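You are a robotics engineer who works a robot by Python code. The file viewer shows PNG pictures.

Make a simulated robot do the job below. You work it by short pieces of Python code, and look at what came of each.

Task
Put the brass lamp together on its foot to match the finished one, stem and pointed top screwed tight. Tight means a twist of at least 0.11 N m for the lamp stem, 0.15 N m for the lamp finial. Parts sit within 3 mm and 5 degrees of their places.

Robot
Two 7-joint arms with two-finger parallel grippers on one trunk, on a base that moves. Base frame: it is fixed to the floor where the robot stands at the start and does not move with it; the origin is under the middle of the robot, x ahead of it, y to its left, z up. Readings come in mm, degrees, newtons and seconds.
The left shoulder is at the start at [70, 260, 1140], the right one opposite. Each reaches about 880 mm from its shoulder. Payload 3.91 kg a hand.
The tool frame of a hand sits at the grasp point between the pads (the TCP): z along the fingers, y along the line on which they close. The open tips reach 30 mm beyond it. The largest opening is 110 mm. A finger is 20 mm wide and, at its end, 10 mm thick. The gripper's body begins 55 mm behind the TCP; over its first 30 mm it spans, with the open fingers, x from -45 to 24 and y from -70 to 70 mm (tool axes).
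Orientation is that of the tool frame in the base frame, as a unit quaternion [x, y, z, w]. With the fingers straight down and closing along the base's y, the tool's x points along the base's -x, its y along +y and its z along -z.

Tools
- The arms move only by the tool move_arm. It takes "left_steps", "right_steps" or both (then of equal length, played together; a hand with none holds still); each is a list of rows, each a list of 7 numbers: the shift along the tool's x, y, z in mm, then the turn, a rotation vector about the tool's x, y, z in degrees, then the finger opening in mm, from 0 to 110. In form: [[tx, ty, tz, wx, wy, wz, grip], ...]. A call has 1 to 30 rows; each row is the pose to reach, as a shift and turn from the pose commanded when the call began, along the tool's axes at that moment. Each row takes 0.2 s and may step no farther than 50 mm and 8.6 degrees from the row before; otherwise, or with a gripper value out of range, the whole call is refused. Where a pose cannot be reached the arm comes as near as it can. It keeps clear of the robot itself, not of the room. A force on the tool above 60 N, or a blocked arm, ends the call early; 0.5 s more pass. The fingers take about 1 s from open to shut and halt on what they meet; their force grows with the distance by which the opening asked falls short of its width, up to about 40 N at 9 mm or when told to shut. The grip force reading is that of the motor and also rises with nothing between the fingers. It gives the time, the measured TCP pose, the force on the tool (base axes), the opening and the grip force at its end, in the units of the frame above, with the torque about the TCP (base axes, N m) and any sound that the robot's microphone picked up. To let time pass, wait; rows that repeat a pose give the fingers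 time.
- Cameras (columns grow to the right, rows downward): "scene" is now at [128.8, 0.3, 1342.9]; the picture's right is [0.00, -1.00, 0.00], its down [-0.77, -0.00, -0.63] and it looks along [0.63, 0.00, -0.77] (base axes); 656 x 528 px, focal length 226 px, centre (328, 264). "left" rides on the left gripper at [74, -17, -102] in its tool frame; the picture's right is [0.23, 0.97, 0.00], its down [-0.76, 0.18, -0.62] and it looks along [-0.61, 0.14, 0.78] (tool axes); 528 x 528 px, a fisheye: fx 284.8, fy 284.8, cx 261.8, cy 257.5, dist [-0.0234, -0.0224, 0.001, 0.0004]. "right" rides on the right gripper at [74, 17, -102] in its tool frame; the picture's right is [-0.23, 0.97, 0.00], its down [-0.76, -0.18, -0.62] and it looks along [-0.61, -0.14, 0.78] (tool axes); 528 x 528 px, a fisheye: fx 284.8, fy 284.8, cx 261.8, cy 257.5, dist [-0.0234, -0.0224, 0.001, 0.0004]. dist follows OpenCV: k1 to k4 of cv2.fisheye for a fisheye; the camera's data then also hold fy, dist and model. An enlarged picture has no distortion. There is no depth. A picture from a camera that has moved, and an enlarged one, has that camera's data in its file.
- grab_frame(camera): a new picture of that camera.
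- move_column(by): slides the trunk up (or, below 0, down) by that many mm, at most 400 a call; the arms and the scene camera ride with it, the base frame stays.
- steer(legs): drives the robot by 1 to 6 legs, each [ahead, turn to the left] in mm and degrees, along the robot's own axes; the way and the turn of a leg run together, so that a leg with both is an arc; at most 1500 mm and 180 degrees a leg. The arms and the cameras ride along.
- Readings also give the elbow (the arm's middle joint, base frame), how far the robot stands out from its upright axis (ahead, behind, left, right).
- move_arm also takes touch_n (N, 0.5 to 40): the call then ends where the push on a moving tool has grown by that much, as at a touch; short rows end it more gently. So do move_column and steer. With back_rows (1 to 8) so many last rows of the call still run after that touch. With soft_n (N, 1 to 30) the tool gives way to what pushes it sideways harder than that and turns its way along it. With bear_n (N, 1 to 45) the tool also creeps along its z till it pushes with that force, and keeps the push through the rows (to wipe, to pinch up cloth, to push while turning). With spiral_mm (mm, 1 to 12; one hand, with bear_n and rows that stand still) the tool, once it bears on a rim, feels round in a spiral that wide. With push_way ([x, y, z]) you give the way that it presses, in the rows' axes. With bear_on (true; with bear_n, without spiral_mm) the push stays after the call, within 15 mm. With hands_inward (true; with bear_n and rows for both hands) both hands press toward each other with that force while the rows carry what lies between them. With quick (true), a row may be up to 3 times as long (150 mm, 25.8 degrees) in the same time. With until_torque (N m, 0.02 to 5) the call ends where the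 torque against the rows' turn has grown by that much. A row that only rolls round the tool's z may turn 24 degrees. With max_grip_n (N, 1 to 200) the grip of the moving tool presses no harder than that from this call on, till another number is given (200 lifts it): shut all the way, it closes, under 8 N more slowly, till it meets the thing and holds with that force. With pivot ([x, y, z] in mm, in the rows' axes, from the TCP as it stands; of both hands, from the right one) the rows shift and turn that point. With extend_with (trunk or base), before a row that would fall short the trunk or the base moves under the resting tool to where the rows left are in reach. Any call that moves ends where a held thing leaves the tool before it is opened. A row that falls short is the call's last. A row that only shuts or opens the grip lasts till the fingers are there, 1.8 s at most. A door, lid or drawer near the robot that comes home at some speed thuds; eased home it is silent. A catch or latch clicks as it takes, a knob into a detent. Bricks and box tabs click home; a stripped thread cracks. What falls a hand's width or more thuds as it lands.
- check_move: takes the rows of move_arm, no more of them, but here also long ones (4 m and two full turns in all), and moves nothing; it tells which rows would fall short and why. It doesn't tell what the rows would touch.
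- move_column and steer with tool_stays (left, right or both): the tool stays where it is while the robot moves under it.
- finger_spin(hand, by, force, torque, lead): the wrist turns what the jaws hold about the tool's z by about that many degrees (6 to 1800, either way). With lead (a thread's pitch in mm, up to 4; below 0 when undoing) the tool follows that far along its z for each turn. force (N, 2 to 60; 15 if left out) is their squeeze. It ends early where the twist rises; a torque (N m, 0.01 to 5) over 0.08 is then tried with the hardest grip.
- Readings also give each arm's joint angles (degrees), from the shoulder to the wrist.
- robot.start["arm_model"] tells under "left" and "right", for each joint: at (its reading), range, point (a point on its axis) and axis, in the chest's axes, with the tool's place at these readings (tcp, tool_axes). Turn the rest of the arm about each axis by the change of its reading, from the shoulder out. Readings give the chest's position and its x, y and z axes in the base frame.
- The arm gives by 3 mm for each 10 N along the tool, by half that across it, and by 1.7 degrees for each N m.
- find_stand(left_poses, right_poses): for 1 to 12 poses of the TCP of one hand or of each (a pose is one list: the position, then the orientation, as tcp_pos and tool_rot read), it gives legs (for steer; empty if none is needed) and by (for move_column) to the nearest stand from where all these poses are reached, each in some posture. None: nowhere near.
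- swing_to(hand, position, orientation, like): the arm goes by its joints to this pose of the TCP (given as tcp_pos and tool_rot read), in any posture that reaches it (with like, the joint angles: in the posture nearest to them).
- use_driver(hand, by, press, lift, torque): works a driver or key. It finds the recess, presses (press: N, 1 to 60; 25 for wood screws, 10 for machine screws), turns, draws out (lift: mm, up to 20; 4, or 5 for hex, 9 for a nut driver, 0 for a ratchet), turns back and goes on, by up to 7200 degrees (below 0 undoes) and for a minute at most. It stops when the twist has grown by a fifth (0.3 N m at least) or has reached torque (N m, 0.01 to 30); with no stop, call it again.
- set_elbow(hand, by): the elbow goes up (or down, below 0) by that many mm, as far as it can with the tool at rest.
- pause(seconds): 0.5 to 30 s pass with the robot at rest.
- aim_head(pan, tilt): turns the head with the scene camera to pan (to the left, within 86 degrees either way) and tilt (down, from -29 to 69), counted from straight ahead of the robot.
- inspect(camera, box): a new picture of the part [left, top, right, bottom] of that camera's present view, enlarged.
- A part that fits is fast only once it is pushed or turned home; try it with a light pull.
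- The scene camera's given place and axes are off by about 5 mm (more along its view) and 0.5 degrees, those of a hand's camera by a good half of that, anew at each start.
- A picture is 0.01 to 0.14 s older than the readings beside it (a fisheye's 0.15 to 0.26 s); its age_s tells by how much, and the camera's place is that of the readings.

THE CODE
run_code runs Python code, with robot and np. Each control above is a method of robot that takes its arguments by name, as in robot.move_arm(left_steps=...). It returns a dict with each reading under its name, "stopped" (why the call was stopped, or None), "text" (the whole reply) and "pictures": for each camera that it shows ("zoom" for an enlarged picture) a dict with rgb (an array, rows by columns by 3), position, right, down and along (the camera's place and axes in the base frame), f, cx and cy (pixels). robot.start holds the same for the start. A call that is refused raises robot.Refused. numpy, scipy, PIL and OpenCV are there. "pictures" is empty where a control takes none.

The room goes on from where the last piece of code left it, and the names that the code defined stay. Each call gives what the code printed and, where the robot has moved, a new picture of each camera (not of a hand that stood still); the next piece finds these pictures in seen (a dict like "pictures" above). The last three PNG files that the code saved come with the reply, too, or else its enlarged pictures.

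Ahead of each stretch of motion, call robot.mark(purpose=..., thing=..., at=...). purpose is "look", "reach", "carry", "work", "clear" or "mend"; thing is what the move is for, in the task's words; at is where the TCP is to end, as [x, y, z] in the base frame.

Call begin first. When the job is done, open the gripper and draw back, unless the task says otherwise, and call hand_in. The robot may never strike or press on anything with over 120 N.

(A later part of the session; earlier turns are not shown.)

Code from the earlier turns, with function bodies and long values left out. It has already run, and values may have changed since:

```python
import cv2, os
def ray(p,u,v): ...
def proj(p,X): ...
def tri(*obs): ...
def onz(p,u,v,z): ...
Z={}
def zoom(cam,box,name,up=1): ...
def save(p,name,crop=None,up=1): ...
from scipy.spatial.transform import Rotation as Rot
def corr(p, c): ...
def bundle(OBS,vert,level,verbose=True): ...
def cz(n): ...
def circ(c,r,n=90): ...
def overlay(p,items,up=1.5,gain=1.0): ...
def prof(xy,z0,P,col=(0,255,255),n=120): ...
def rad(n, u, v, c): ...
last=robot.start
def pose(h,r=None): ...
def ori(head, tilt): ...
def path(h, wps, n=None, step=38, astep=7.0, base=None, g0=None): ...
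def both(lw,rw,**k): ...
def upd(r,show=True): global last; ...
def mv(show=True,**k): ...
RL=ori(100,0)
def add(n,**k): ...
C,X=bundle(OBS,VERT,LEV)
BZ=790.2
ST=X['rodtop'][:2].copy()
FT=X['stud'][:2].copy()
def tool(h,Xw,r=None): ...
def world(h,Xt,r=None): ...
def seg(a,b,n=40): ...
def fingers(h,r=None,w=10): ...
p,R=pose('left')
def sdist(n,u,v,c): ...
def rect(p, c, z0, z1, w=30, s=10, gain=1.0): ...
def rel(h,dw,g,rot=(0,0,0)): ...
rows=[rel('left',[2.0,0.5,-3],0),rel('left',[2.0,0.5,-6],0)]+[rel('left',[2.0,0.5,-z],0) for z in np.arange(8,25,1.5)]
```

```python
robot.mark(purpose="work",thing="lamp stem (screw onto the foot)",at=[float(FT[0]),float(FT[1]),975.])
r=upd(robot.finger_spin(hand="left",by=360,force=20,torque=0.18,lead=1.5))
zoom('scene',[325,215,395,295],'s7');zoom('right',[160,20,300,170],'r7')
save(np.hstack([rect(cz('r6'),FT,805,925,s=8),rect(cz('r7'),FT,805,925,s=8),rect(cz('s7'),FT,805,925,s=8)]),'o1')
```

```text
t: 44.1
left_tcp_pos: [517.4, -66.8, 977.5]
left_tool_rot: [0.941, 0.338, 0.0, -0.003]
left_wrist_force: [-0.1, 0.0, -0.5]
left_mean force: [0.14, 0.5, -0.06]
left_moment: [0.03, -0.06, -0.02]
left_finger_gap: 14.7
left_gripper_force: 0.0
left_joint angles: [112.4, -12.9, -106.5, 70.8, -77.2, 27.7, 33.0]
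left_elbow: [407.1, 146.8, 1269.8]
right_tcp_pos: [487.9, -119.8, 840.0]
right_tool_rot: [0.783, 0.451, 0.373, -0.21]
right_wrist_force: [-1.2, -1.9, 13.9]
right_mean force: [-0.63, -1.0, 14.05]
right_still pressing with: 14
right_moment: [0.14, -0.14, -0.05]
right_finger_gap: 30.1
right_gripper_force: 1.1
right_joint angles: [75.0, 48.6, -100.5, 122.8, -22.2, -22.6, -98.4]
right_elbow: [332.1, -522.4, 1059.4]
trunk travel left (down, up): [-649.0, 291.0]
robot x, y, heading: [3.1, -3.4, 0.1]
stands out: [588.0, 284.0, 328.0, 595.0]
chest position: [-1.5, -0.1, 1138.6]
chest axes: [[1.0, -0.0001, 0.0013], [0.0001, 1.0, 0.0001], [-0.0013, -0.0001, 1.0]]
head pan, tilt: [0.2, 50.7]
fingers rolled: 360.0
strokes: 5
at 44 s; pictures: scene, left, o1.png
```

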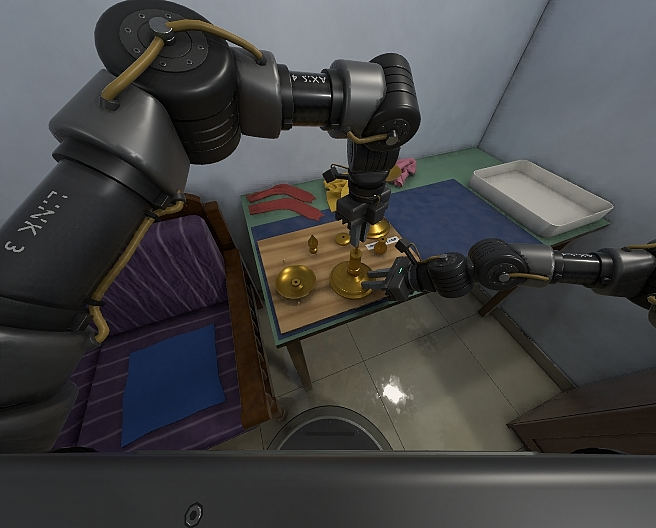

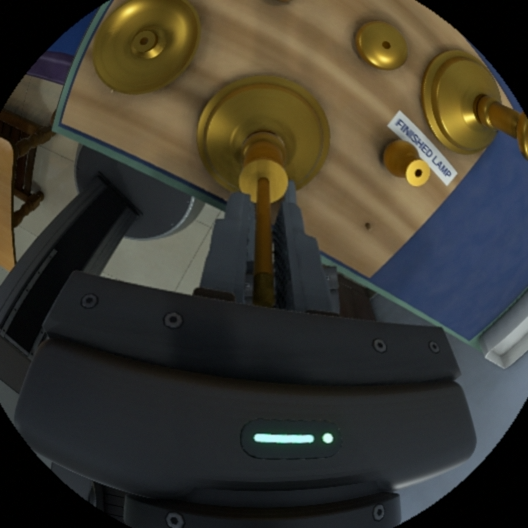

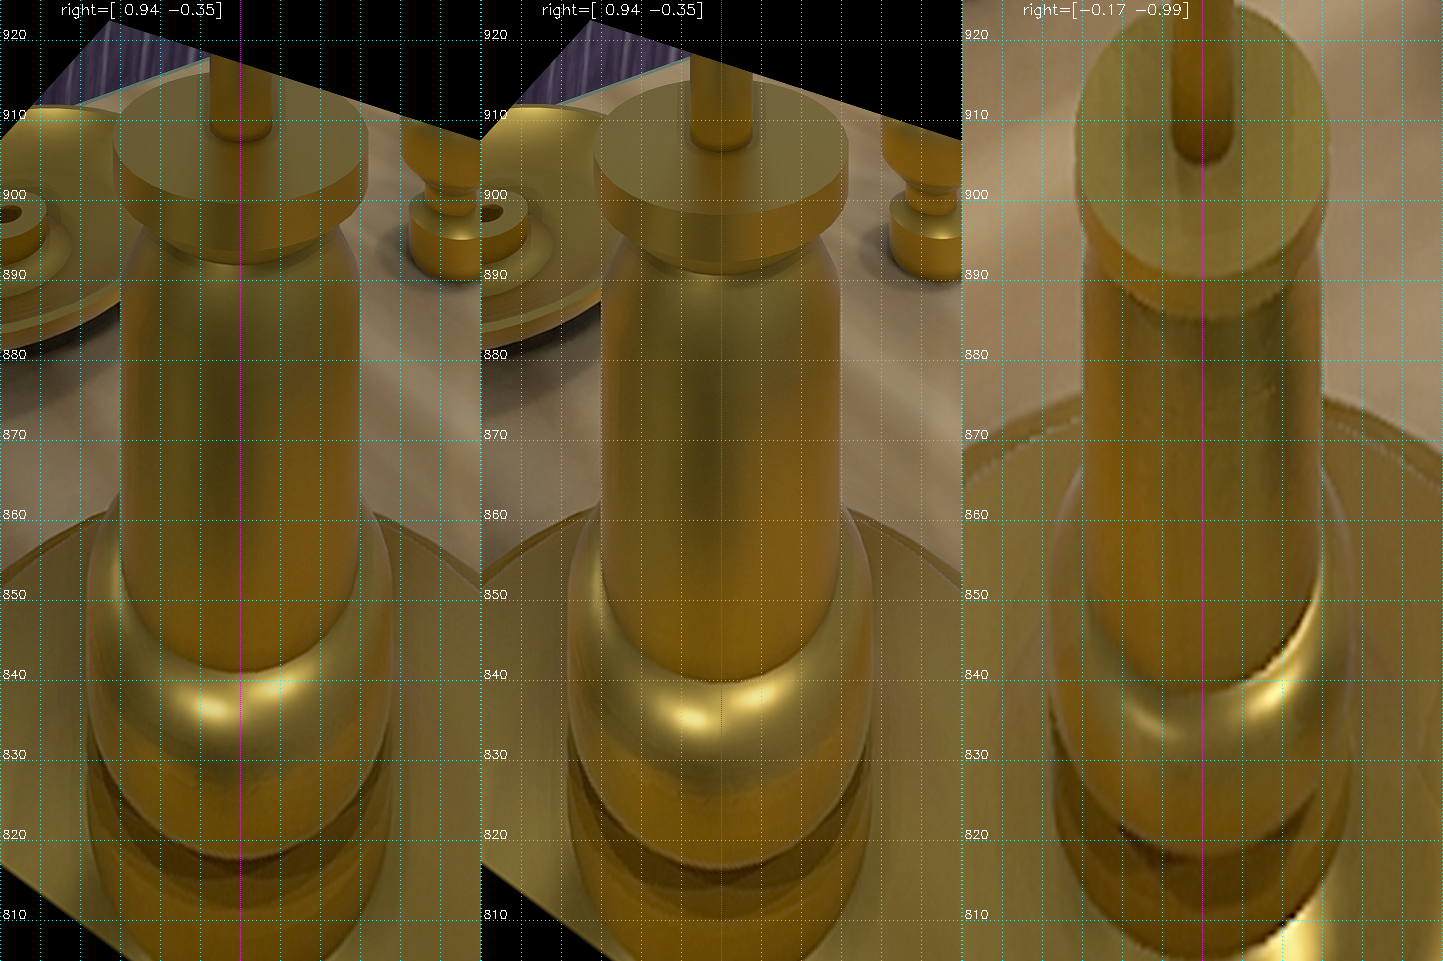

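```python
r=upd(robot.finger_spin(hand="left",by=1600,force=20,torque=0.18,lead=1.25))
zoom('scene',[325,215,395,295],'s8');zoom('right',[160,20,300,170],'r8')
save(np.hstack([rect(cz('r7'),FT,805,925,s=8),rect(cz('r8'),FT,805,925,s=8),rect(cz('s8'),FT,805,925,s=8)]),'o1')
```

```text
t: 119.1
left_tcp_pos: [520.7, -66.1, 975.0]
left_tool_rot: [0.969, 0.247, 0.006, -0.001]
left_wrist_force: [-0.3, -0.4, -0.4]
left_mean force: [-0.11, -0.14, 0.31]
left_moment: [-0.01, 0.05, 0.0]
left_finger_gap: 15.0
left_gripper_force: 0.0
left_joint angles: [110.2, -12.4, -103.0, 70.2, -80.7, 23.7, 21.0]
left_elbow: [414.8, 149.8, 1258.6]
right_tcp_pos: [488.2, -119.4, 839.3]
right_tool_rot: [0.783, 0.452, 0.373, -0.211]
right_wrist_force: [0.4, -0.8, 14.3]
right_mean force: [-0.43, -0.47, 14.11]
right_still pressing with: 14
right_moment: [0.19, -0.16, -0.04]
right_finger_gap: 30.1
right_gripper_force: 0.2
right_joint angles: [74.9, 48.6, -100.5, 122.8, -22.1, -22.6, -98.5]
right_elbow: [332.1, -522.4, 1059.4]
trunk travel left (down, up): [-649.0, 291.0]
robot x, y, heading: [3.1, -3.4, 0.1]
stands out: [600.0, 284.0, 328.0, 595.0]
chest position: [-1.3, 0.0, 1138.7]
chest axes: [[1.0, 0.0, 0.0011], [0.0, 1.0, 0.0], [-0.0011, 0.0, 1.0]]
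head pan, tilt: [0.2, 50.7]
fingers rolled: 1079.0
strokes: 10
stopped: it turns too hard, or the strokes slip, at about 0.13 N m
at 119 s; pictures: scene, left, o1.png
```

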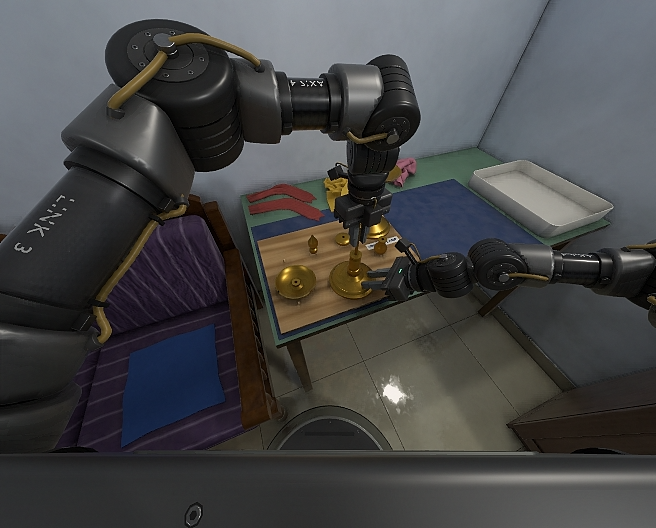

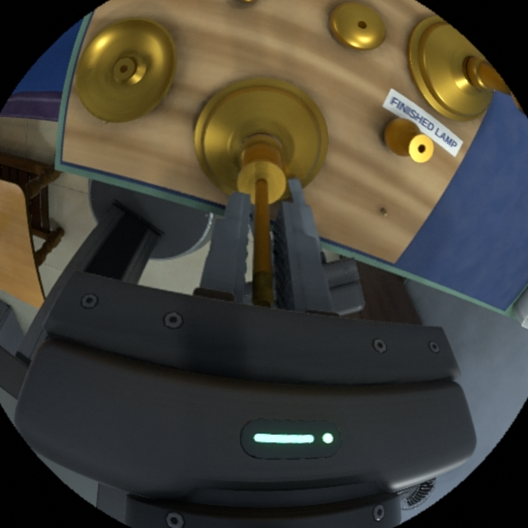

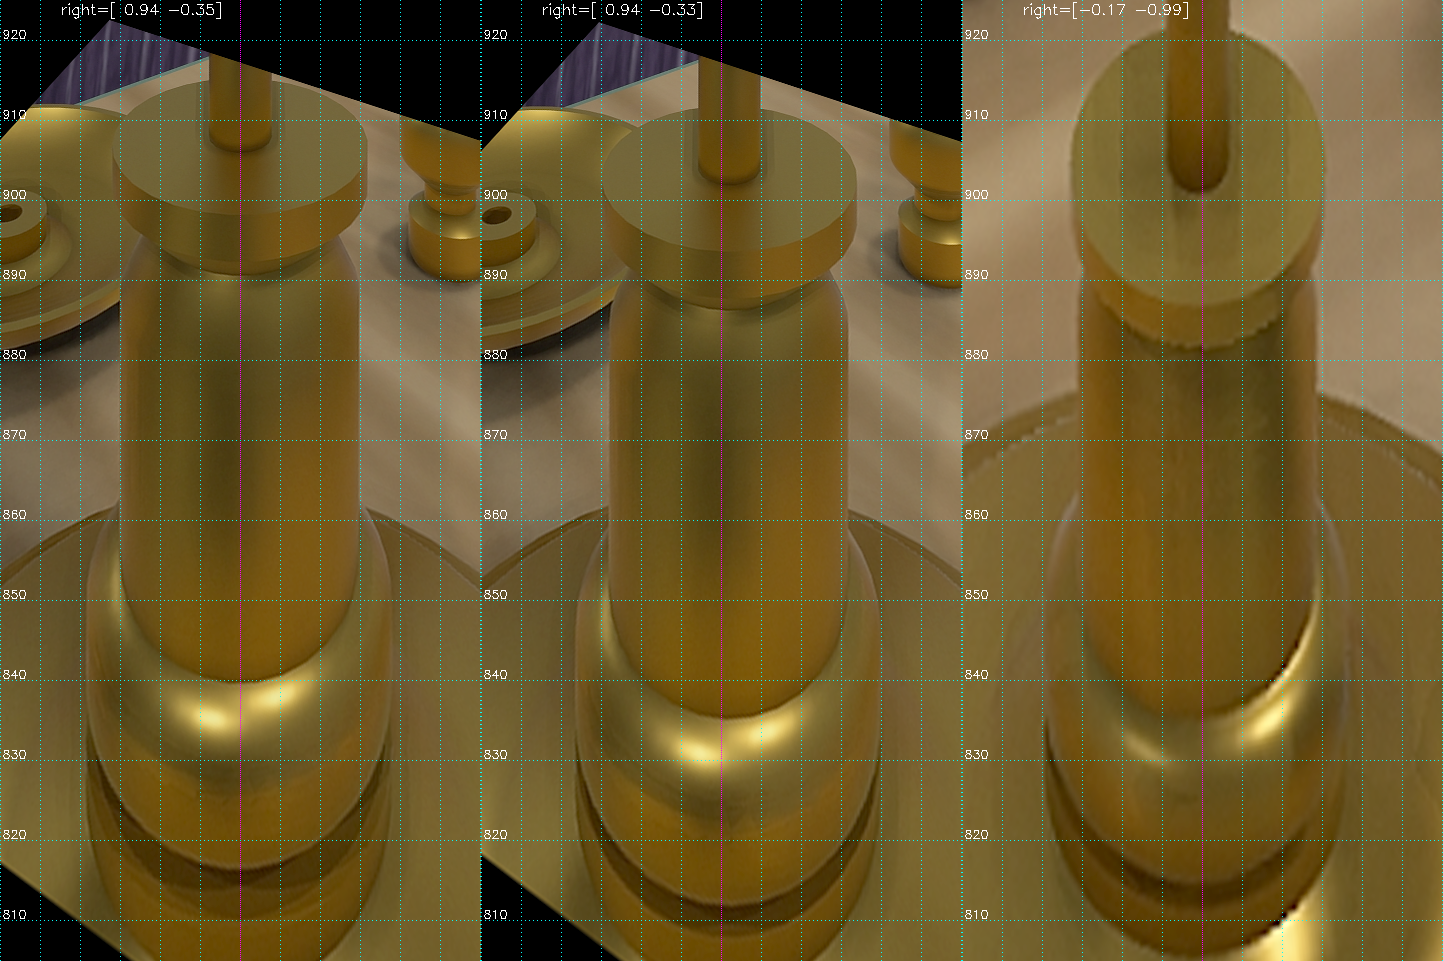

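```python
from scipy.spatial import cKDTree
FT=np.array([519.6,-64.8])
o,d=ray(cz('s_fin_top'),336,54); FIN=(o+d*(1073.5-o[2])/d[2])[:2]; print('finished lamp',FIN)
PRO={'foot':[(68,0),(68,8),(60,10),(58,18),(29,31),(19,41),(19,45.7)],
'stem':[(15,0),(19.5,5),(19.5,11),(15,17),(15,55),(12,61),(16,63),(16,68.2),(4,68.3),(4,174)],
'disc':[(15,0),(28,7),(28,14),(15,20.3)],
'vase':[(10,0),(21,15),(21,24),(9,46),(13.5,52),(13.5,55.7)],
'dish':[(15,0),(45,8),(58,20),(58,22),(55,22),(42,11),(20,4),(12,8.5),(12,16.2)],
'fin':[(13,0),(13,13),(7,20),(16,32),(16,43),(5,63),(2,74)]}
def surf(xy,z0,k,ds=3):
    P=np.array([(0,PRO[k][0][1])]+PRO[k]+[(0,PRO[k][-1][1])],float);out=[]
    for a,b in zip(P[:-1],P[1:]):
        for q in np.linspace(a,b,max(2,int(np.linalg.norm(b-a)/ds)+1)):
            out.append(circ([xy[0],xy[1],z0+q[1]],q[0],max(4,int(2*np.pi*q[0]/ds))))
    return np.vstack(out)
HH={'foot':45.7,'stem':68.2,'disc':20.3,'vase':55.7,'dish':16.2,'fin':74}
def stack(xy,ks):
    z=BZ;o=[]
    for k in ks: o.append(surf(xy,z,k));z+=HH[k]
    return np.vstack(o)
def box(x0,x1,y0,y1,z0,z1,ds=6):
    g=np.stack(np.meshgrid(*[np.linspace(a,b,max(2,int(abs(b-a)/ds)+1)) for a,b in((x0,x1),(y0,y1),(z0,z1))],indexing='ij'),-1)
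    m=np.ones(g.shape[:3],bool);m[1:-1,1:-1,1:-1]=False;return g[m]
def handpts(h,g):
    s=-1 if h=='left' else 1;g=g/2+1
    o={'fing':np.vstack([box(-10,10,k*g,k*(g+10),10,30,3) for k in(-1,1)]+[box(-11,11,k*g,k*(g+20),-55,10,4) for k in(-1,1)]),
    'body':np.vstack([box(-24,24,-70,70,-85,-55),box(-32,32,-68,68,-130,-85),box(-48,-24,-40,40,-130,-60)]),
    'cam':np.vstack([box(58,105,s*17-20,s*17+20,-137,-88),box(30,90,s*10-15,s*10+15,-150,-125)]),
    'wrist':np.vstack([circ([0,0,z],50 if z>-150 else 62,40) for z in range(-130,-290,-10)])}
    return o
OB={'finished':stack(FIN,['foot','stem','disc','vase','dish','fin']),'lamp':stack(FT,['foot','stem']),
 'disc':surf(X['disc'],BZ,'disc'),'vase':surf(X['vase'],BZ,'vase'),'dish':surf(X['dish'],BZ,'dish'),'fin':surf(X['ftip'],BZ,'fin')}
def rowposes(h,rows,base=None):
    p0,R0=base or pose(h)
    return [(p0+R0.apply(r[:3]),R0*Rot.from_rotvec(np.radians(r[3:6])),r[6]) for r in rows]
def clear(h,rows,other=None,held=None,base=None,skip=()):
    PS=rowposes(h,rows,base);oh='right' if h=='left' else 'left'
    T={k:cKDTree(v) for k,v in OB.items() if k not in skip}
    OP=rowposes(oh,other) if other is not None else [(*pose(oh),last[oh+'_finger_gap'])]*len(PS)
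    best={}
    for i,(p,R,g) in enumerate(PS):
        op,oR,og=OP[i];T['hand']=cKDTree(oR.apply(np.vstack(list(handpts(oh,og).values())))+op)
        H=handpts(h,g)
        if held is not None: H['held']=held
        for part,pts in H.items():
            W=R.apply(pts)+p
            for k,t in T.items():
                dd=t.query(W)[0].min()
                if dd<best.get(k,(1e9,))[0]: best[k]=(round(float(dd),1),part,i)
            dd=W[:,2].min()-BZ
            if dd<best.get('board',(1e9,))[0]: best['board']=(round(float(dd),1),part,i)
    return best
DC=np.r_[X['disc'][:2],BZ+10.2]
offD=np.array([-2,0,25.])
p,R=pose('left')
for hd in (-80,-95,-110):
    RD=ori(hd,26);gD=DC-RD.apply(offD)
    wp=[([p[0],p[1],1020],R,30),([p[0]+4,p[1]+3,1062],ori(20,0),50),([590,-25,1065],ori((hd+20)/2,10),70),([gD[0]-15,gD[1]+15,960],ori(hd+10,24),74),(gD+[0,0,45],RD,74)]
    rows=path('left',wp,step=40,astep=7.4)
    print(hd,len(rows),gD.round(1),clear('left',rows[2:]));print(robot.check_move(left_steps=rows[:30])['text'])
    print('  at grasp',clear('left',[[0,0,0,0,0,0,74]],base=(gD,RD)))
    gS=np.r_[FT,904+10.2]-RD.apply(offD)
    print('  at seat',clear('left',[[0,0,0,0,0,0,66]],base=(gS,RD)))
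```

```text
finished lamp [ 746.93816634 -144.81426722]
-80 20 [677.9 -35.2 823.7] {'finished': (9.6, 'cam', 17), 'lamp': (30.0, 'fing', 2), 'disc': (34.4, 'fing', 17), 'vase': (81.6, 'fing', 17), 'dish': (124.5, 'body', 17), 'fin': (44.6, 'body', 17), 'hand': (67.2, 'fing', 0), 'board': (47.2, 'fing', 17)}
every row is in reach
  at grasp {'finished': (28.7, 'cam', 0), 'lamp': (37.2, 'fing', 0), 'disc': (10.1, 'fing', 0), 'vase': (75.2, 'fing', 0), 'dish': (97.3, 'body', 0), 'fin': (18.6, 'body', 0), 'hand': (109.0, 'fing', 0), 'board': (2.2, 'fing', 0)}
  at seat {'finished': (133.1, 'body', 0), 'lamp': (8.2, 'body', 0), 'disc': (135.8, 'fing', 0), 'vase': (121.5, 'fing', 0), 'dish': (138.8, 'fing', 0), 'fin': (126.7, 'fing', 0), 'hand': (56.5, 'fing', 0), 'board': (116.0, 'fing', 0)}
-95 22 [680.3 -35.1 823.7] {'finished': (5.7, 'cam', 19), 'lamp': (29.4, 'fing', 3), 'disc': (34.4, 'fing', 19), 'vase': (92.5, 'fing', 19), 'dish': (122.5, 'fing', 19), 'fin': (42.2, 'body', 19), 'hand': (67.2, 'fing', 0), 'board': (47.2, 'fing', 19)}
every row is in reach
  at grasp {'finished': (18.3, 'fing', 0), 'lamp': (41.7, 'fing', 0), 'disc': (10.1, 'fing', 0), 'vase': (86.9, 'fing', 0), 'dish': (96.1, 'body', 0), 'fin': (15.5, 'body', 0), 'hand': (114.7, 'fing', 0), 'board': (2.2, 'fing', 0)}
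  at seat {'finished': (120.5, 'body', 0), 'lamp': (8.1, 'body', 0), 'disc': (135.5, 'fing', 0), 'vase': (115.6, 'fing', 0), 'dish': (135.2, 'fing', 0), 'fin': (132.1, 'body', 0), 'hand': (64.0, 'fing', 0), 'board': (116.0, 'fing', 0)}
-110 24 [682.6 -35.6 823.7] {'finished': (8.8, 'cam', 21), 'lamp': (28.9, 'fing', 3), 'disc': (34.4, 'fing', 21), 'vase': (102.3, 'fing', 21), 'dish': (118.6, 'fing', 21), 'fin': (48.1, 'body', 21), 'hand': (67.2, 'fing', 0), 'board': (47.2, 'fing', 21)}
every row is in reach
  at grasp {'finished': (9.3, 'fing', 0), 'lamp': (45.2, 'fing', 0), 'disc': (10.1, 'fing', 0), 'vase': (97.2, 'fing', 0), 'dish': (102.8, 'body', 0), 'fin': (18.3, 'body', 0), 'hand': (125.1, 'fing', 0), 'board': (2.2, 'fing', 0)}
  at seat {'finished': (113.3, 'body', 0), 'lamp': (8.1, 'body', 0), 'disc': (137.9, 'fing', 0), 'vase': (112.9, 'fing', 0), 'dish': (127.5, 'fing', 0), 'fin': (129.8, 'body', 0), 'hand': (73.3, 'fing', 0), 'board': (116.0, 'fing', 0)}
at 119 s; pictures: scene
```

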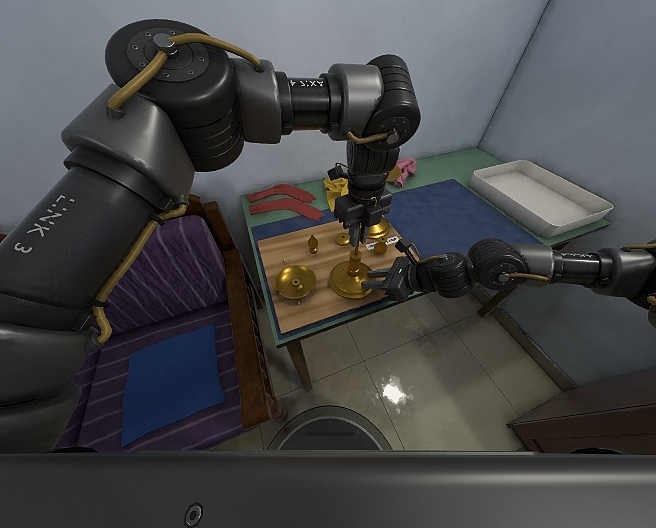

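```python
p,R=pose('left')
hd=-78;RD=ori(hd,26);gD=DC-RD.apply(offD)
wp=[([p[0],p[1],1020],R,30),([p[0]+6,p[1]+6,1060],ori(18,0),50),([575,-15,1055],ori(-25,10),68),(gD+[-42,34,140],ori(hd+10,24),72),(gD+[-13,10,40],RD,72)]
rows=path('left',wp,step=38,astep=7.2)
print(len(rows),clear('left',rows[2:]));print(robot.check_move(left_steps=rows)['text'])
rows2=path('left',[(gD+[-3,2,18],RD,72),(gD,RD,72)],base=(gD+[-13,10,40],RD),step=10,g0=72)
print(clear('left',rows2,base=(gD+[-13,10,40],RD)))
print(np.round(rows,1)[:6])
```

```text
21 {'finished': (25.2, 'cam', 18), 'lamp': (23.7, 'fing', 3), 'disc': (27.1, 'fing', 18), 'vase': (88.3, 'fing', 18), 'dish': (109.1, 'body', 18), 'fin': (34.8, 'body', 18), 'hand': (64.3, 'fing', 0), 'board': (42.2, 'fing', 18)}
every row is in reach
{'finished': (23.6, 'cam', 1), 'lamp': (37.6, 'fing', 5), 'disc': (8.0, 'fing', 3), 'vase': (73.9, 'fing', 5), 'dish': (96.3, 'body', 5), 'fin': (19.4, 'body', 5), 'hand': (107.3, 'fing', 0), 'board': (2.2, 'fing', 5)}
[[  0.2   0.  -20.5   0.    0.    0.   21.3]
 [  0.9  -0.  -52.4  -0.   -0.1   1.6  32.9]
 [  6.6  -1.6 -81.2  -0.   -0.5   8.1  45.2]
 [ 13.3  -3.6 -84.8  -0.4   0.1  14.5  51.6]
 [ 21.6  -6.6 -84.4  -1.2   1.5  20.8  54.3]
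 [ 31.2 -10.1 -83.8  -1.9   2.8  27.1  56.9]]
at 119 s; pictures: scene
```

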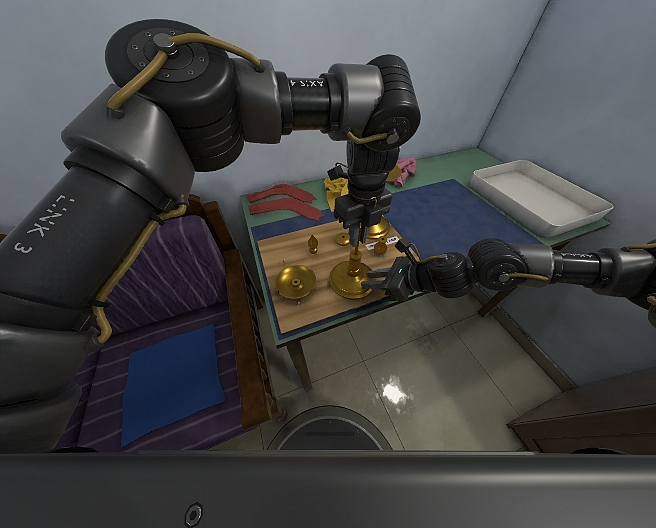

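```python
robot.mark(purpose="reach",thing="flat bead",at=[float(a) for a in gD+[-13,10,40]])
r=mv(left_steps=rows)
zoom('left',[185,100,345,260],'l9');zoom('scene',[305,200,385,265],'s9')
print(proj(cz('l9'),X['disc']),proj(cz('s9'),X['disc']))
```

```text
t: 123.8
left_tcp_pos: [664.0, -25.7, 862.7]
left_tool_rot: [0.757, -0.613, 0.175, 0.142]
left_wrist_force: [0.2, -0.4, 0.0]
left_moment: [-0.01, 0.04, 0.01]
left_finger_gap: 71.9
left_gripper_force: 0.1
left_joint angles: [99.7, -1.6, -129.4, 59.6, -29.1, 30.0, -87.8]
left_elbow: [443.9, 226.3, 1185.6]
right_tcp_pos: [488.2, -119.3, 839.3]
right_tool_rot: [0.783, 0.451, 0.373, -0.21]
right_wrist_force: [-0.4, -1.2, 14.2]
right_still pressing with: 14
right_moment: [0.18, -0.17, -0.02]
right_finger_gap: 30.1
right_gripper_force: 0.7
right_joint angles: [74.7, 48.6, -100.5, 122.6, -21.9, -22.5, -98.8]
right_elbow: [333.2, -524.4, 1064.8]
left joints allow a turn about the tool's z of: [100.0, -320.0]
trunk travel left (down, up): [-649.0, 291.0]
robot x, y, heading: [3.1, -3.4, 0.1]
stands out: [718.0, 284.0, 328.0, 594.0]
chest position: [0.2, -0.6, 1141.0]
chest axes: [[1.0, 0.0, 0.0012], [0.0, 1.0, -0.0001], [-0.0012, 0.0001, 1.0]]
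head pan, tilt: [0.2, 50.7]
[[202.72680702 337.48808815]] [[316.21397365 303.6026786 ]]
at 124 s; pictures: scene, left, 064_zoom.png, 065_zoom.png
```

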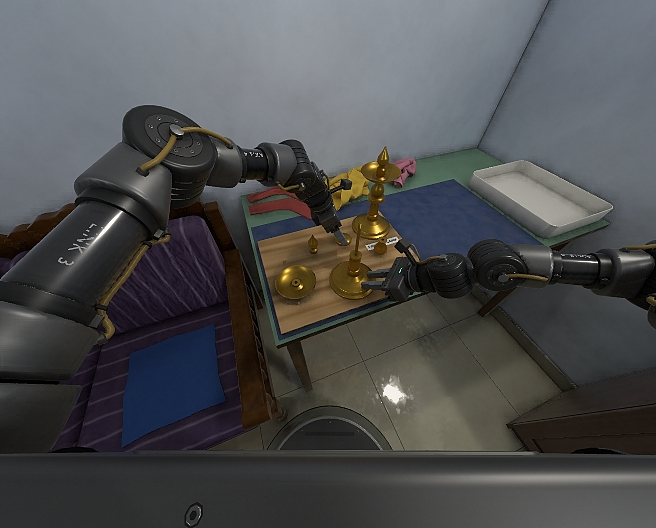

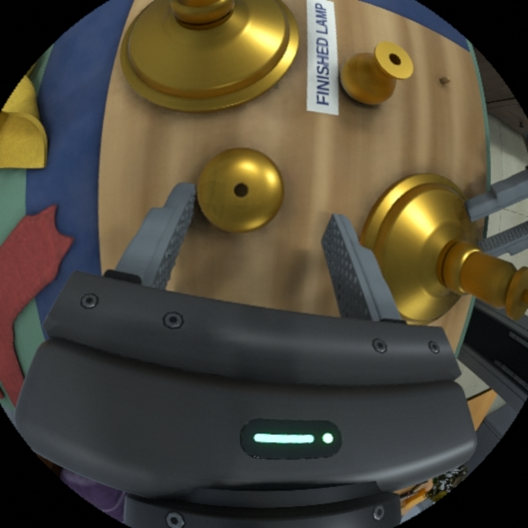

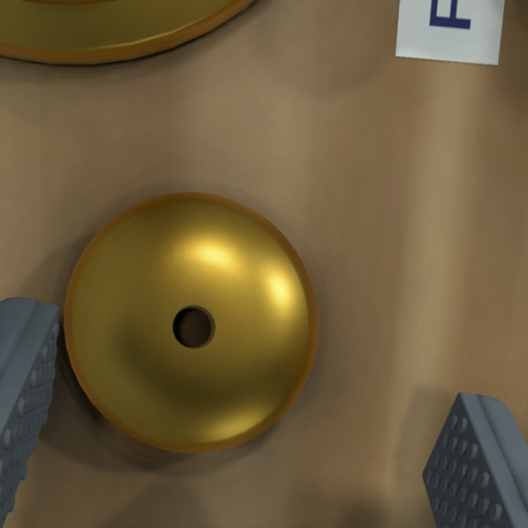

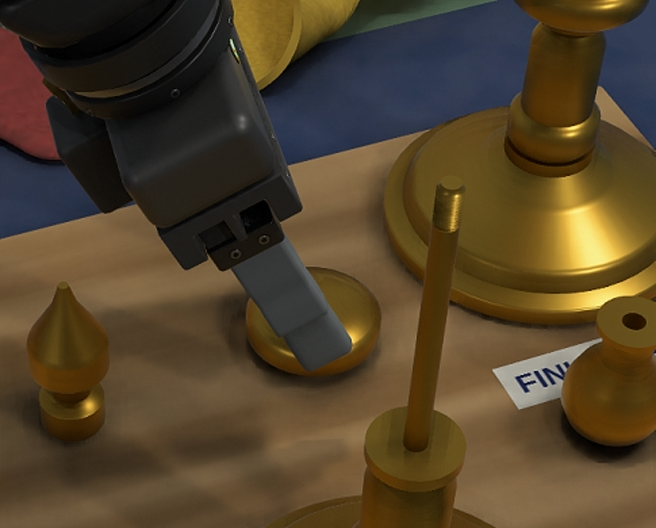

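```python
pz=cz('l9')
Dn=onz(pz,194,327,810.3);print(Dn)
def circle_on(p,pts,z):
    W=np.array([onz(p,u,v,z)[:2] for u,v in pts]);A=np.c_[2*W,np.ones(len(W))];s=np.linalg.lstsq(A,(W**2).sum(1),rcond=None)[0]
    return s[:2].round(2),round(float(np.sqrt(s[2]+s[0]**2+s[1]**2)),2)
print(circle_on(pz,[(64.5,322),(319.5,322),(190,192.5),(195,453.5)],803))
print('label',onz(pz,396,56,BZ),onz(pz,498,65,BZ),X['lab1'],X['lab2'],'vase',onz(corr(seen['left'],C[1]),395.5,60,845.9))
DCn=np.r_[Dn[:2],BZ+10.2];gD=DCn-RD.apply(offD)
rows=path('left',[(gD+[-3,2,18],RD,70),(gD,RD,68)],step=7)
print(len(rows),clear('left',rows))
robot.mark(purpose="reach",thing="flat bead",at=[float(a) for a in gD])
r=mv(left_steps=rows,touch_n=6)
zoom('left',[170,120,360,300],'l10');zoom('scene',[315,212,371,258],'s10')
```

```text
[682.  -45.5 810.3]
(array([681.87, -45.51]), 28.15)
label [ 663.1 -119.2  790.2] [ 640.7 -127.8  790.2] [ 661.21677044 -117.67696403  790.23947273] [ 638.92983099 -125.69630504  790.39365264] vase [ 633.9 -162.8  845.9]
8 {'finished': (22.1, 'cam', 2), 'lamp': (41.6, 'fing', 7), 'disc': (4.9, 'fing', 7), 'vase': (73.2, 'fing', 6), 'dish': (98.8, 'body', 7), 'fin': (20.9, 'body', 7), 'hand': (107.0, 'fing', 0), 'board': (2.2, 'fing', 7)}
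t: 126.3
left_tcp_pos: [680.0, -35.5, 824.5]
left_tool_rot: [0.758, -0.613, 0.175, 0.141]
left_wrist_force: [0.6, 0.2, 0.3]
left_moment: [0.02, -0.01, 0.01]
left_finger_gap: 69.2
left_gripper_force: 0.0
left_joint angles: [93.6, -6.0, -129.9, 47.7, -30.3, 33.3, -92.1]
left_elbow: [443.3, 197.6, 1141.9]
right_tcp_pos: [488.2, -119.3, 839.3]
right_tool_rot: [0.783, 0.451, 0.373, -0.21]
right_wrist_force: [0.3, -0.6, 14.3]
right_still pressing with: 14
right_moment: [0.16, -0.15, 0.01]
right_finger_gap: 30.1
right_gripper_force: 0.2
right_joint angles: [75.3, 48.6, -100.4, 123.0, -22.4, -22.5, -98.1]
right_elbow: [332.6, -523.7, 1062.7]
left joints allow a turn about the tool's z of: [90.0, -310.0]
trunk travel left (down, up): [-649.0, 291.0]
robot x, y, heading: [3.1, -3.4, 0.1]
stands out: [734.0, 284.0, 323.0, 595.0]
chest position: [-1.9, -1.6, 1136.7]
chest axes: [[1.0, 0.0, 0.0011], [0.0, 1.0, 0.0], [-0.0011, 0.0, 1.0]]
head pan, tilt: [0.2, 50.7]
at 126 s; pictures: scene, left, 068_zoom.png, 069_zoom.png
```

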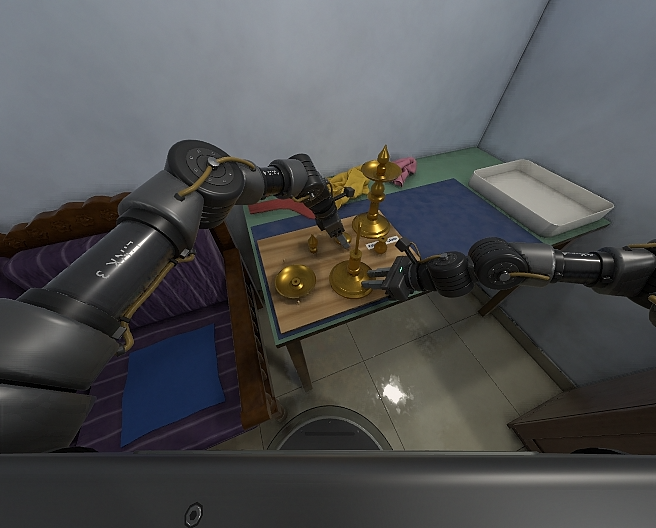

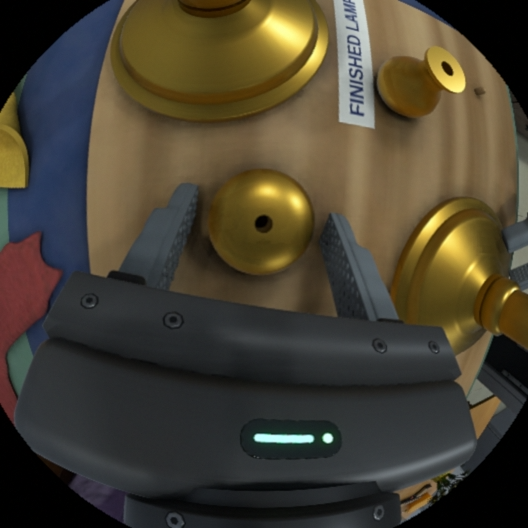

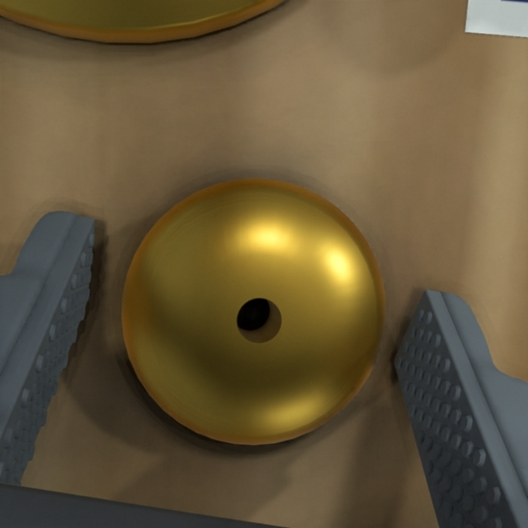

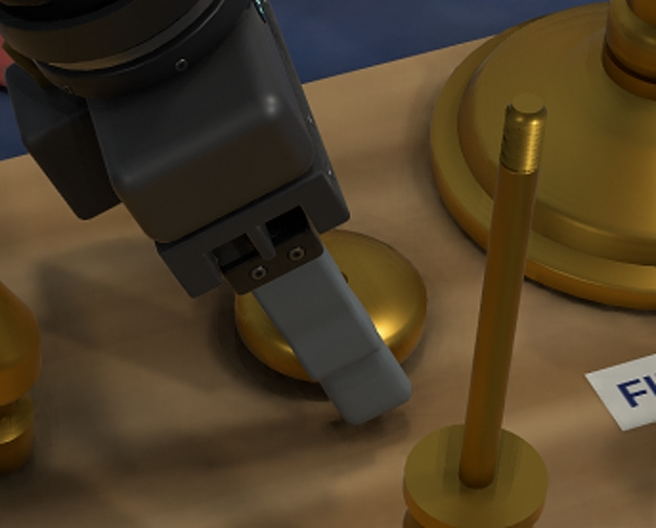

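```python
pz=cz('l10')
h=onz(pz,259.5,320.5,810.3);print(h,tool('left',h-[0,0,10.1]).round(1))
for z in (800,802,804): print(z,circle_on(pz,[(122,315),(385.5,310),(255,179),(252,445)],z))
print(circle_on(pz,[(237,320),(282,320.5),(259.5,297.5),(259.5,343)],810.3))
save(overlay(cz('s10'),fingers('left')+prof(h,BZ,[(28.1,7),(28.1,13.5)],col=(0,255,0)),up=1.5),'o1')
```

```text
[682.8 -44.8 810.3] [-1.9 -0.8 26.1]
800 (array([682.24, -44.42]), 28.54)
802 (array([682.52, -44.52]), 28.11)
804 (array([682.81, -44.68]), 27.73)
(array([682.78, -44.81]), 4.56)
at 126 s; pictures: o1.png
```

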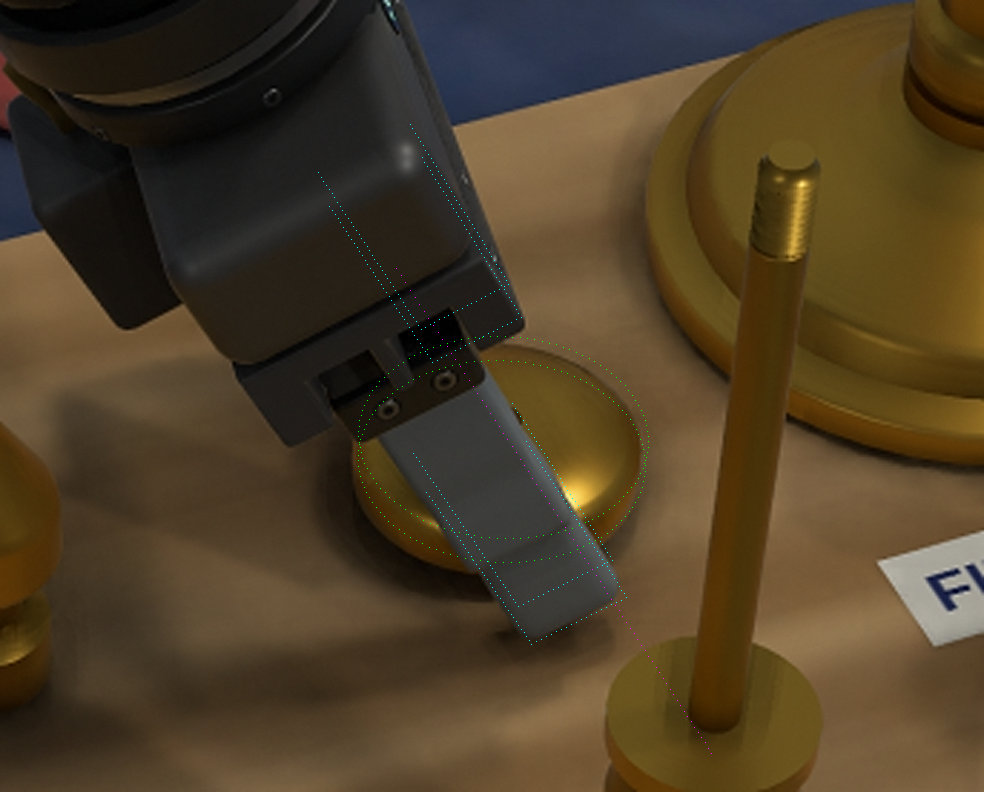

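```python
p,R=pose('left')
dw=R.apply([0,-0.7,0])+[0,0,-1.0]
robot.mark(purpose="reach",thing="flat bead",at=[float(a) for a in p+dw])
r=mv(left_steps=[rel('left',dw,64),rel('left',dw,0)],show=False);print(r['stopped'],r['left_finger_gap'],r['left_gripper_force'],r['left_wrist_force'],r['left_tcp_pos'])
p,R=pose('left');gD=p.copy()
offD=np.array([-2.2,0,25.2])
OB.pop('disc')
heldD=RD.inv().apply(surf([0,0],-10.2,'disc'))+offD
gA=np.r_[FT,1010+10.2+9]-RD.apply(offD)
wp=[(gD+[-2,2,20],RD,0),(gD+[-17,12,55],RD,0),(gD+[-45,26,150],RD,0),([585,-35,1056],RD,0),([540,-50,1062],RD,0),(gA,RD,0)]
rows=path('left',wp,step=30,g0=0)
rr=[x[:6]+[56] for x in rows]
print(len(rows),clear('left',rr,held=heldD));ck=robot.check_move(left_steps=rows)['text'];print(ck)
if r['left_finger_gap']>48 and ck.startswith('every'):
    robot.mark(purpose="carry",thing="flat bead",at=[float(a) for a in gA])
    r=mv(left_steps=rows)
    zoom('left',[200,160,330,290],'l11');zoom('scene',[330,180,400,260],'s11')
```

```text
None 55.0 40.2 [-0.8, -2.2, 1.0] [680.3, -36.5, 825.4]
13 {'finished': (19.3, 'cam', 1), 'lamp': (9.1, 'held', 12), 'vase': (76.5, 'fing', 0), 'dish': (106.2, 'body', 0), 'fin': (27.0, 'body', 0), 'hand': (62.0, 'held', 12), 'board': (16.8, 'held', 0)}
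every row is in reach
t: 130.4
left_tcp_pos: [519.2, -56.6, 1052.3]
left_tool_rot: [0.757, -0.614, 0.172, 0.143]
left_wrist_force: [0.0, -0.1, -2.7]
left_moment: [0.03, 0.02, -0.02]
left_finger_gap: 55.0
left_gripper_force: 39.6
left_joint angles: [121.9, 7.3, -109.0, 95.7, -44.4, 23.0, -67.6]
left_elbow: [396.9, 278.1, 1327.2]
right_tcp_pos: [488.3, -119.3, 839.3]
right_tool_rot: [0.783, 0.452, 0.373, -0.211]
right_wrist_force: [-1.3, -1.4, 13.7]
right_still pressing with: 14
right_moment: [0.14, -0.09, -0.02]
right_finger_gap: 30.1
right_gripper_force: 0.6
right_joint angles: [75.3, 48.6, -100.4, 123.0, -22.4, -22.5, -98.1]
right_elbow: [335.4, -522.9, 1063.4]
left joints allow a turn about the tool's z of: [120.0, -250.0]
trunk travel left (down, up): [-649.0, 291.0]
robot x, y, heading: [3.1, -3.4, 0.1]
stands out: [573.0, 284.0, 343.0, 595.0]
chest position: [-1.7, -1.6, 1136.7]
chest axes: [[1.0, 0.0, 0.0009], [0.0, 1.0, 0.0], [-0.0009, 0.0, 1.0]]
head pan, tilt: [0.2, 50.7]
at 130 s; pictures: scene, left, 074_zoom.png, 075_zoom.png
```

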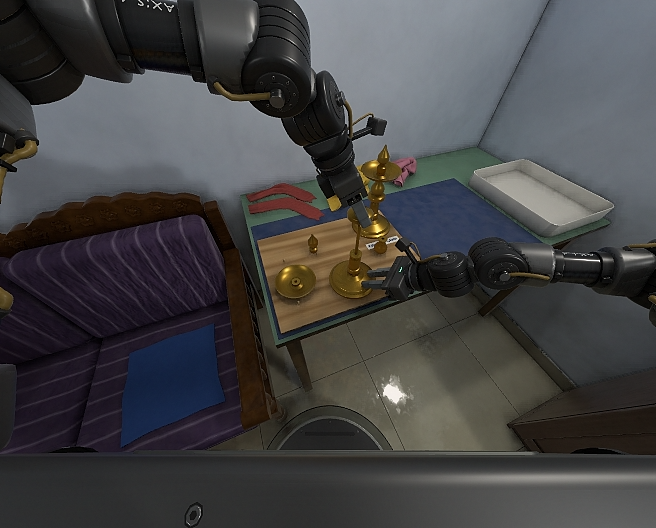

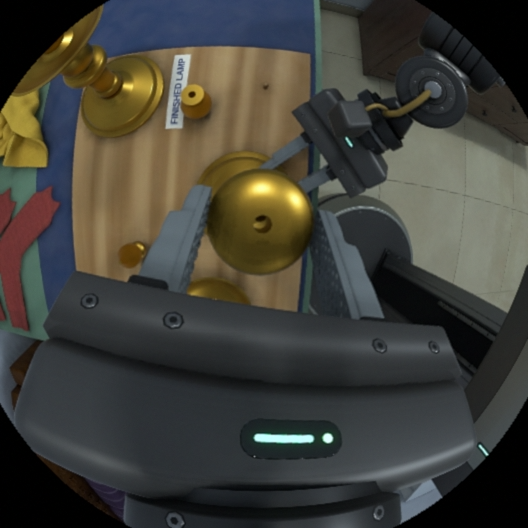

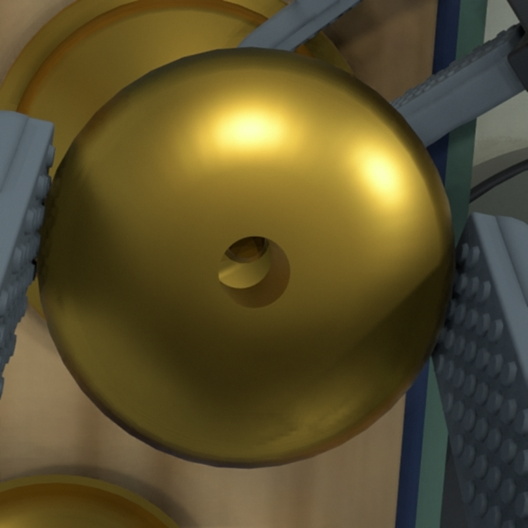

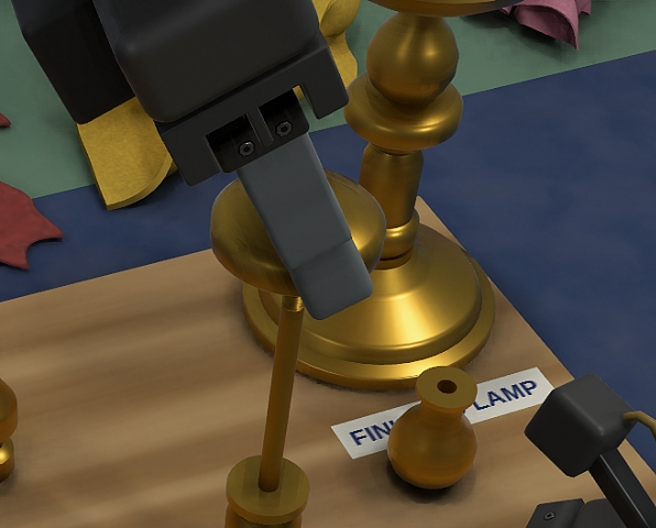

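```python
zoom('left',[243,203,283,243],'l11b')
pz=cz('l11b');cD=world('left',offD);print('bead centre',cD.round(1))
im0=np.clip(255*(pz['rgb']/255.)**0.65,0,255).astype(np.uint8);q=dict(pz);q['rgb']=im0
it=[(circ(cD+[0,0,10.1],4.56),(0,255,255)),(circ(cD-[0,0,10.1],4.56),(0,255,0)),(circ([*FT,1010],3),(255,0,255)),(circ([*FT,1008.5],4),(255,0,255))]
save(np.hstack([overlay(q,[],up=1.5),overlay(q,it,up=1.5)]),'o1')
save(np.hstack([rect(cz('s11'),FT,960,1060,w=40,s=8),rect(cz('l11'),FT,960,1060,w=40,s=8)]),'o2')
```

```text
bead centre [ 520.9  -65.4 1028.7]
at 130 s; pictures: o1.png, o2.png
```

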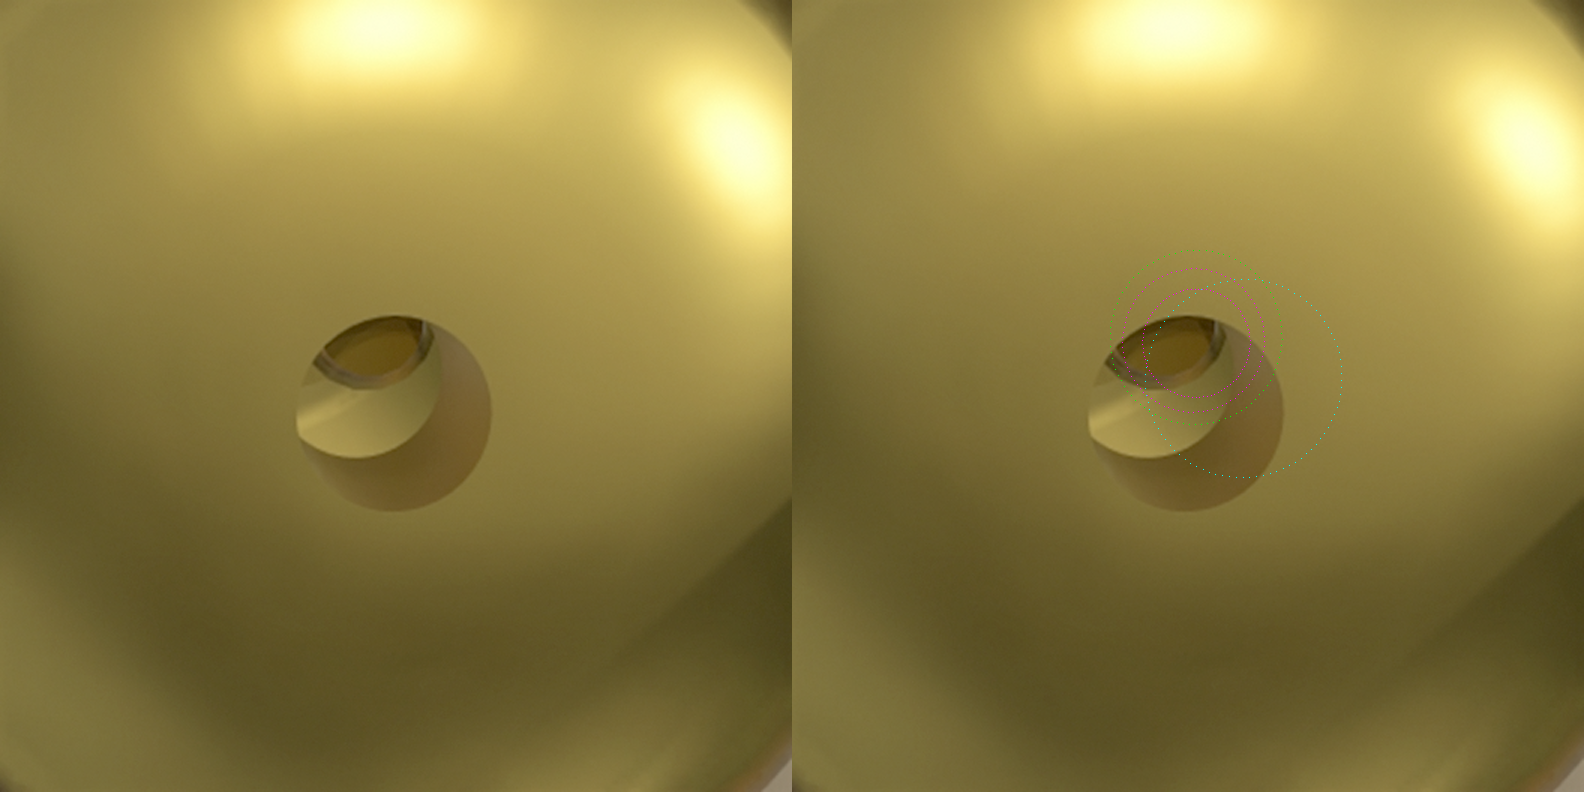

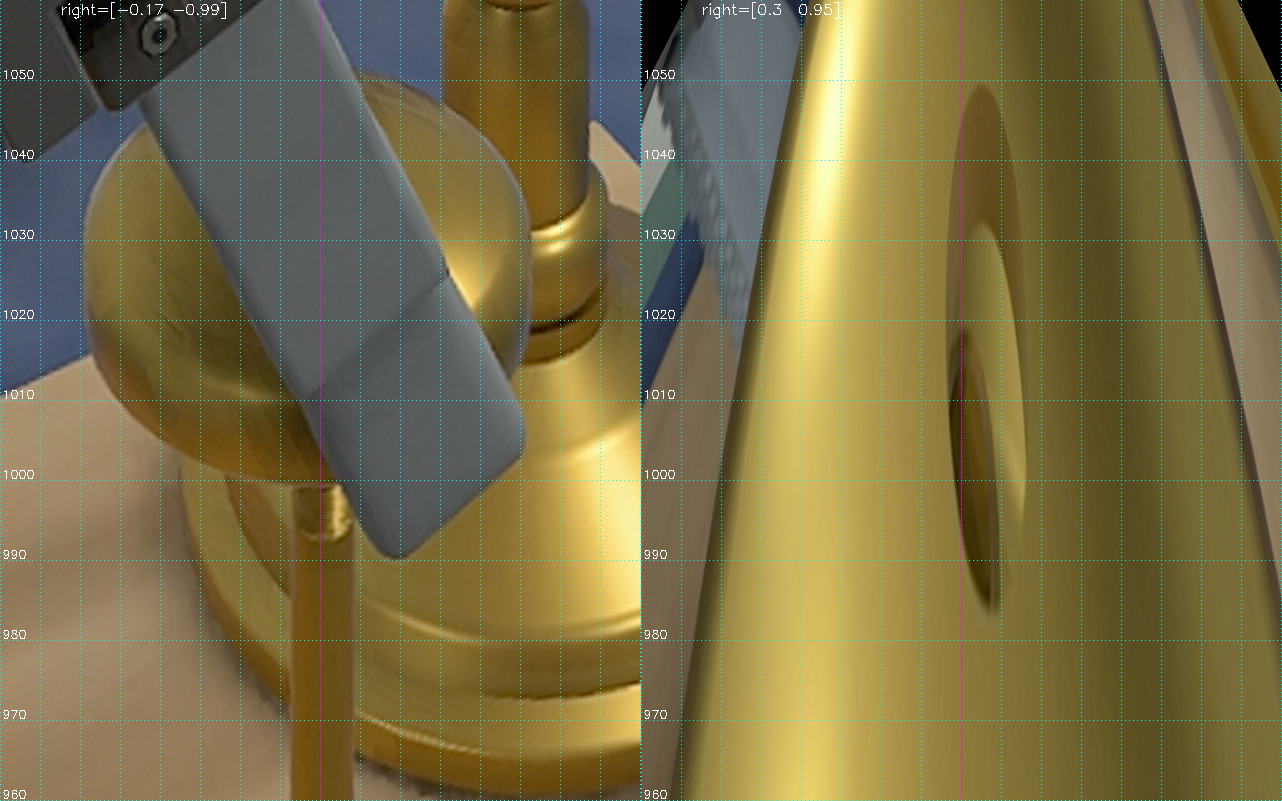

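```python
for n in ['l11','l11b']: print(tool('left',Z[n]['position']).round(2),Z[n]['f'],Z[n]['cx'],Z[n]['cy'])
def uv(a,b,up=1.5): return ((a+0.5)/up-0.5,(b+0.5)/up-0.5)
t=onz(pz,*uv(394,413),1038.8);b=onz(pz,*uv(355,372),1018.6);rd=onz(pz,*uv(367.5,318.5),1008.5)
print('top',t,'bottom',b,'rod',rd,'need',(rd-b)[:2].round(2), 'in tool',tool('left',(t+b)/2).round(1))
print('from wide zoom',onz(cz('l11'),254.5,272,1038.8),circle_on(cz('l11'),[(39,262),(455,255),(255,47),(240,467)],1030.5))
```

```text
[  71.99  -18.52 -102.35] 1084.7 250.4 398.6
[  71.99  -18.52 -102.35] 1969.7 255.4 505.4
top [ 522.8  -63.  1038.8] bottom [ 522.6  -62.8 1018.6] rod [ 521.8  -65.2 1008.5] need [-0.8 -2.4] in tool [-4.1 -2.3 24.2]
from wide zoom [ 522.7  -63.  1038.8] (array([522.27, -62.87]), 27.82)
at 130 s; pictures: none, as the robot has not moved
```

```python
dx,dy=-0.8,-2.2
zs=[2,5,8,11,14,18]+list(np.arange(24,108,6))+[110,113,116,119]
rows=[rel('left',[dx,dy,-z],0) for z in zs];print(len(rows))
p,R=pose('left')
robot.mark(purpose="carry",thing="flat bead",at=[float(p[0]+dx),float(p[1]+dy),float(p[2]-114.5)])
r=mv(left_steps=rows,touch_n=6)
zoom('scene',[325,205,405,290],'s12');zoom('right',[130,0,310,170],'r12')
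```

```text
24
t: 132.7
left_tcp_pos: [518.3, -56.7, 1030.4]
left_tool_rot: [0.757, -0.614, 0.172, 0.143]
left_wrist_force: [0.2, -0.7, -1.6]
left_moment: [0.04, -0.02, 0.04]
left_finger_gap: 55.0
left_gripper_force: 39.8
left_joint angles: [119.7, 6.9, -109.6, 96.4, -43.9, 20.4, -67.8]
left_elbow: [407.6, 275.1, 1311.6]
right_tcp_pos: [488.2, -119.3, 839.3]
right_tool_rot: [0.783, 0.451, 0.373, -0.21]
right_wrist_force: [0.2, -0.5, 14.8]
right_still pressing with: 14
right_moment: [0.12, -0.15, -0.03]
right_finger_gap: 30.1
right_gripper_force: 0.4
right_joint angles: [75.3, 48.6, -100.4, 123.0, -22.4, -22.5, -98.1]
right_elbow: [332.1, -523.1, 1063.5]
left joints allow a turn about the tool's z of: [120.0, -250.0]
trunk travel left (down, up): [-646.0, 294.0]
robot x, y, heading: [3.1, -3.4, 0.1]
stands out: [573.0, 284.0, 339.0, 595.0]
chest position: [-1.9, -1.6, 1136.5]
chest axes: [[1.0, -0.0001, 0.0011], [0.0001, 1.0, -0.0001], [-0.0011, 0.0001, 1.0]]
head pan, tilt: [0.2, 50.7]
stopped in row 9 (left hand): the force on the tool changed by as much as was asked; the commanded pose now lies on the row's line, as far along as the tool got
at 133 s; pictures: scene, left, 079_zoom.png, 080_zoom.png
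```

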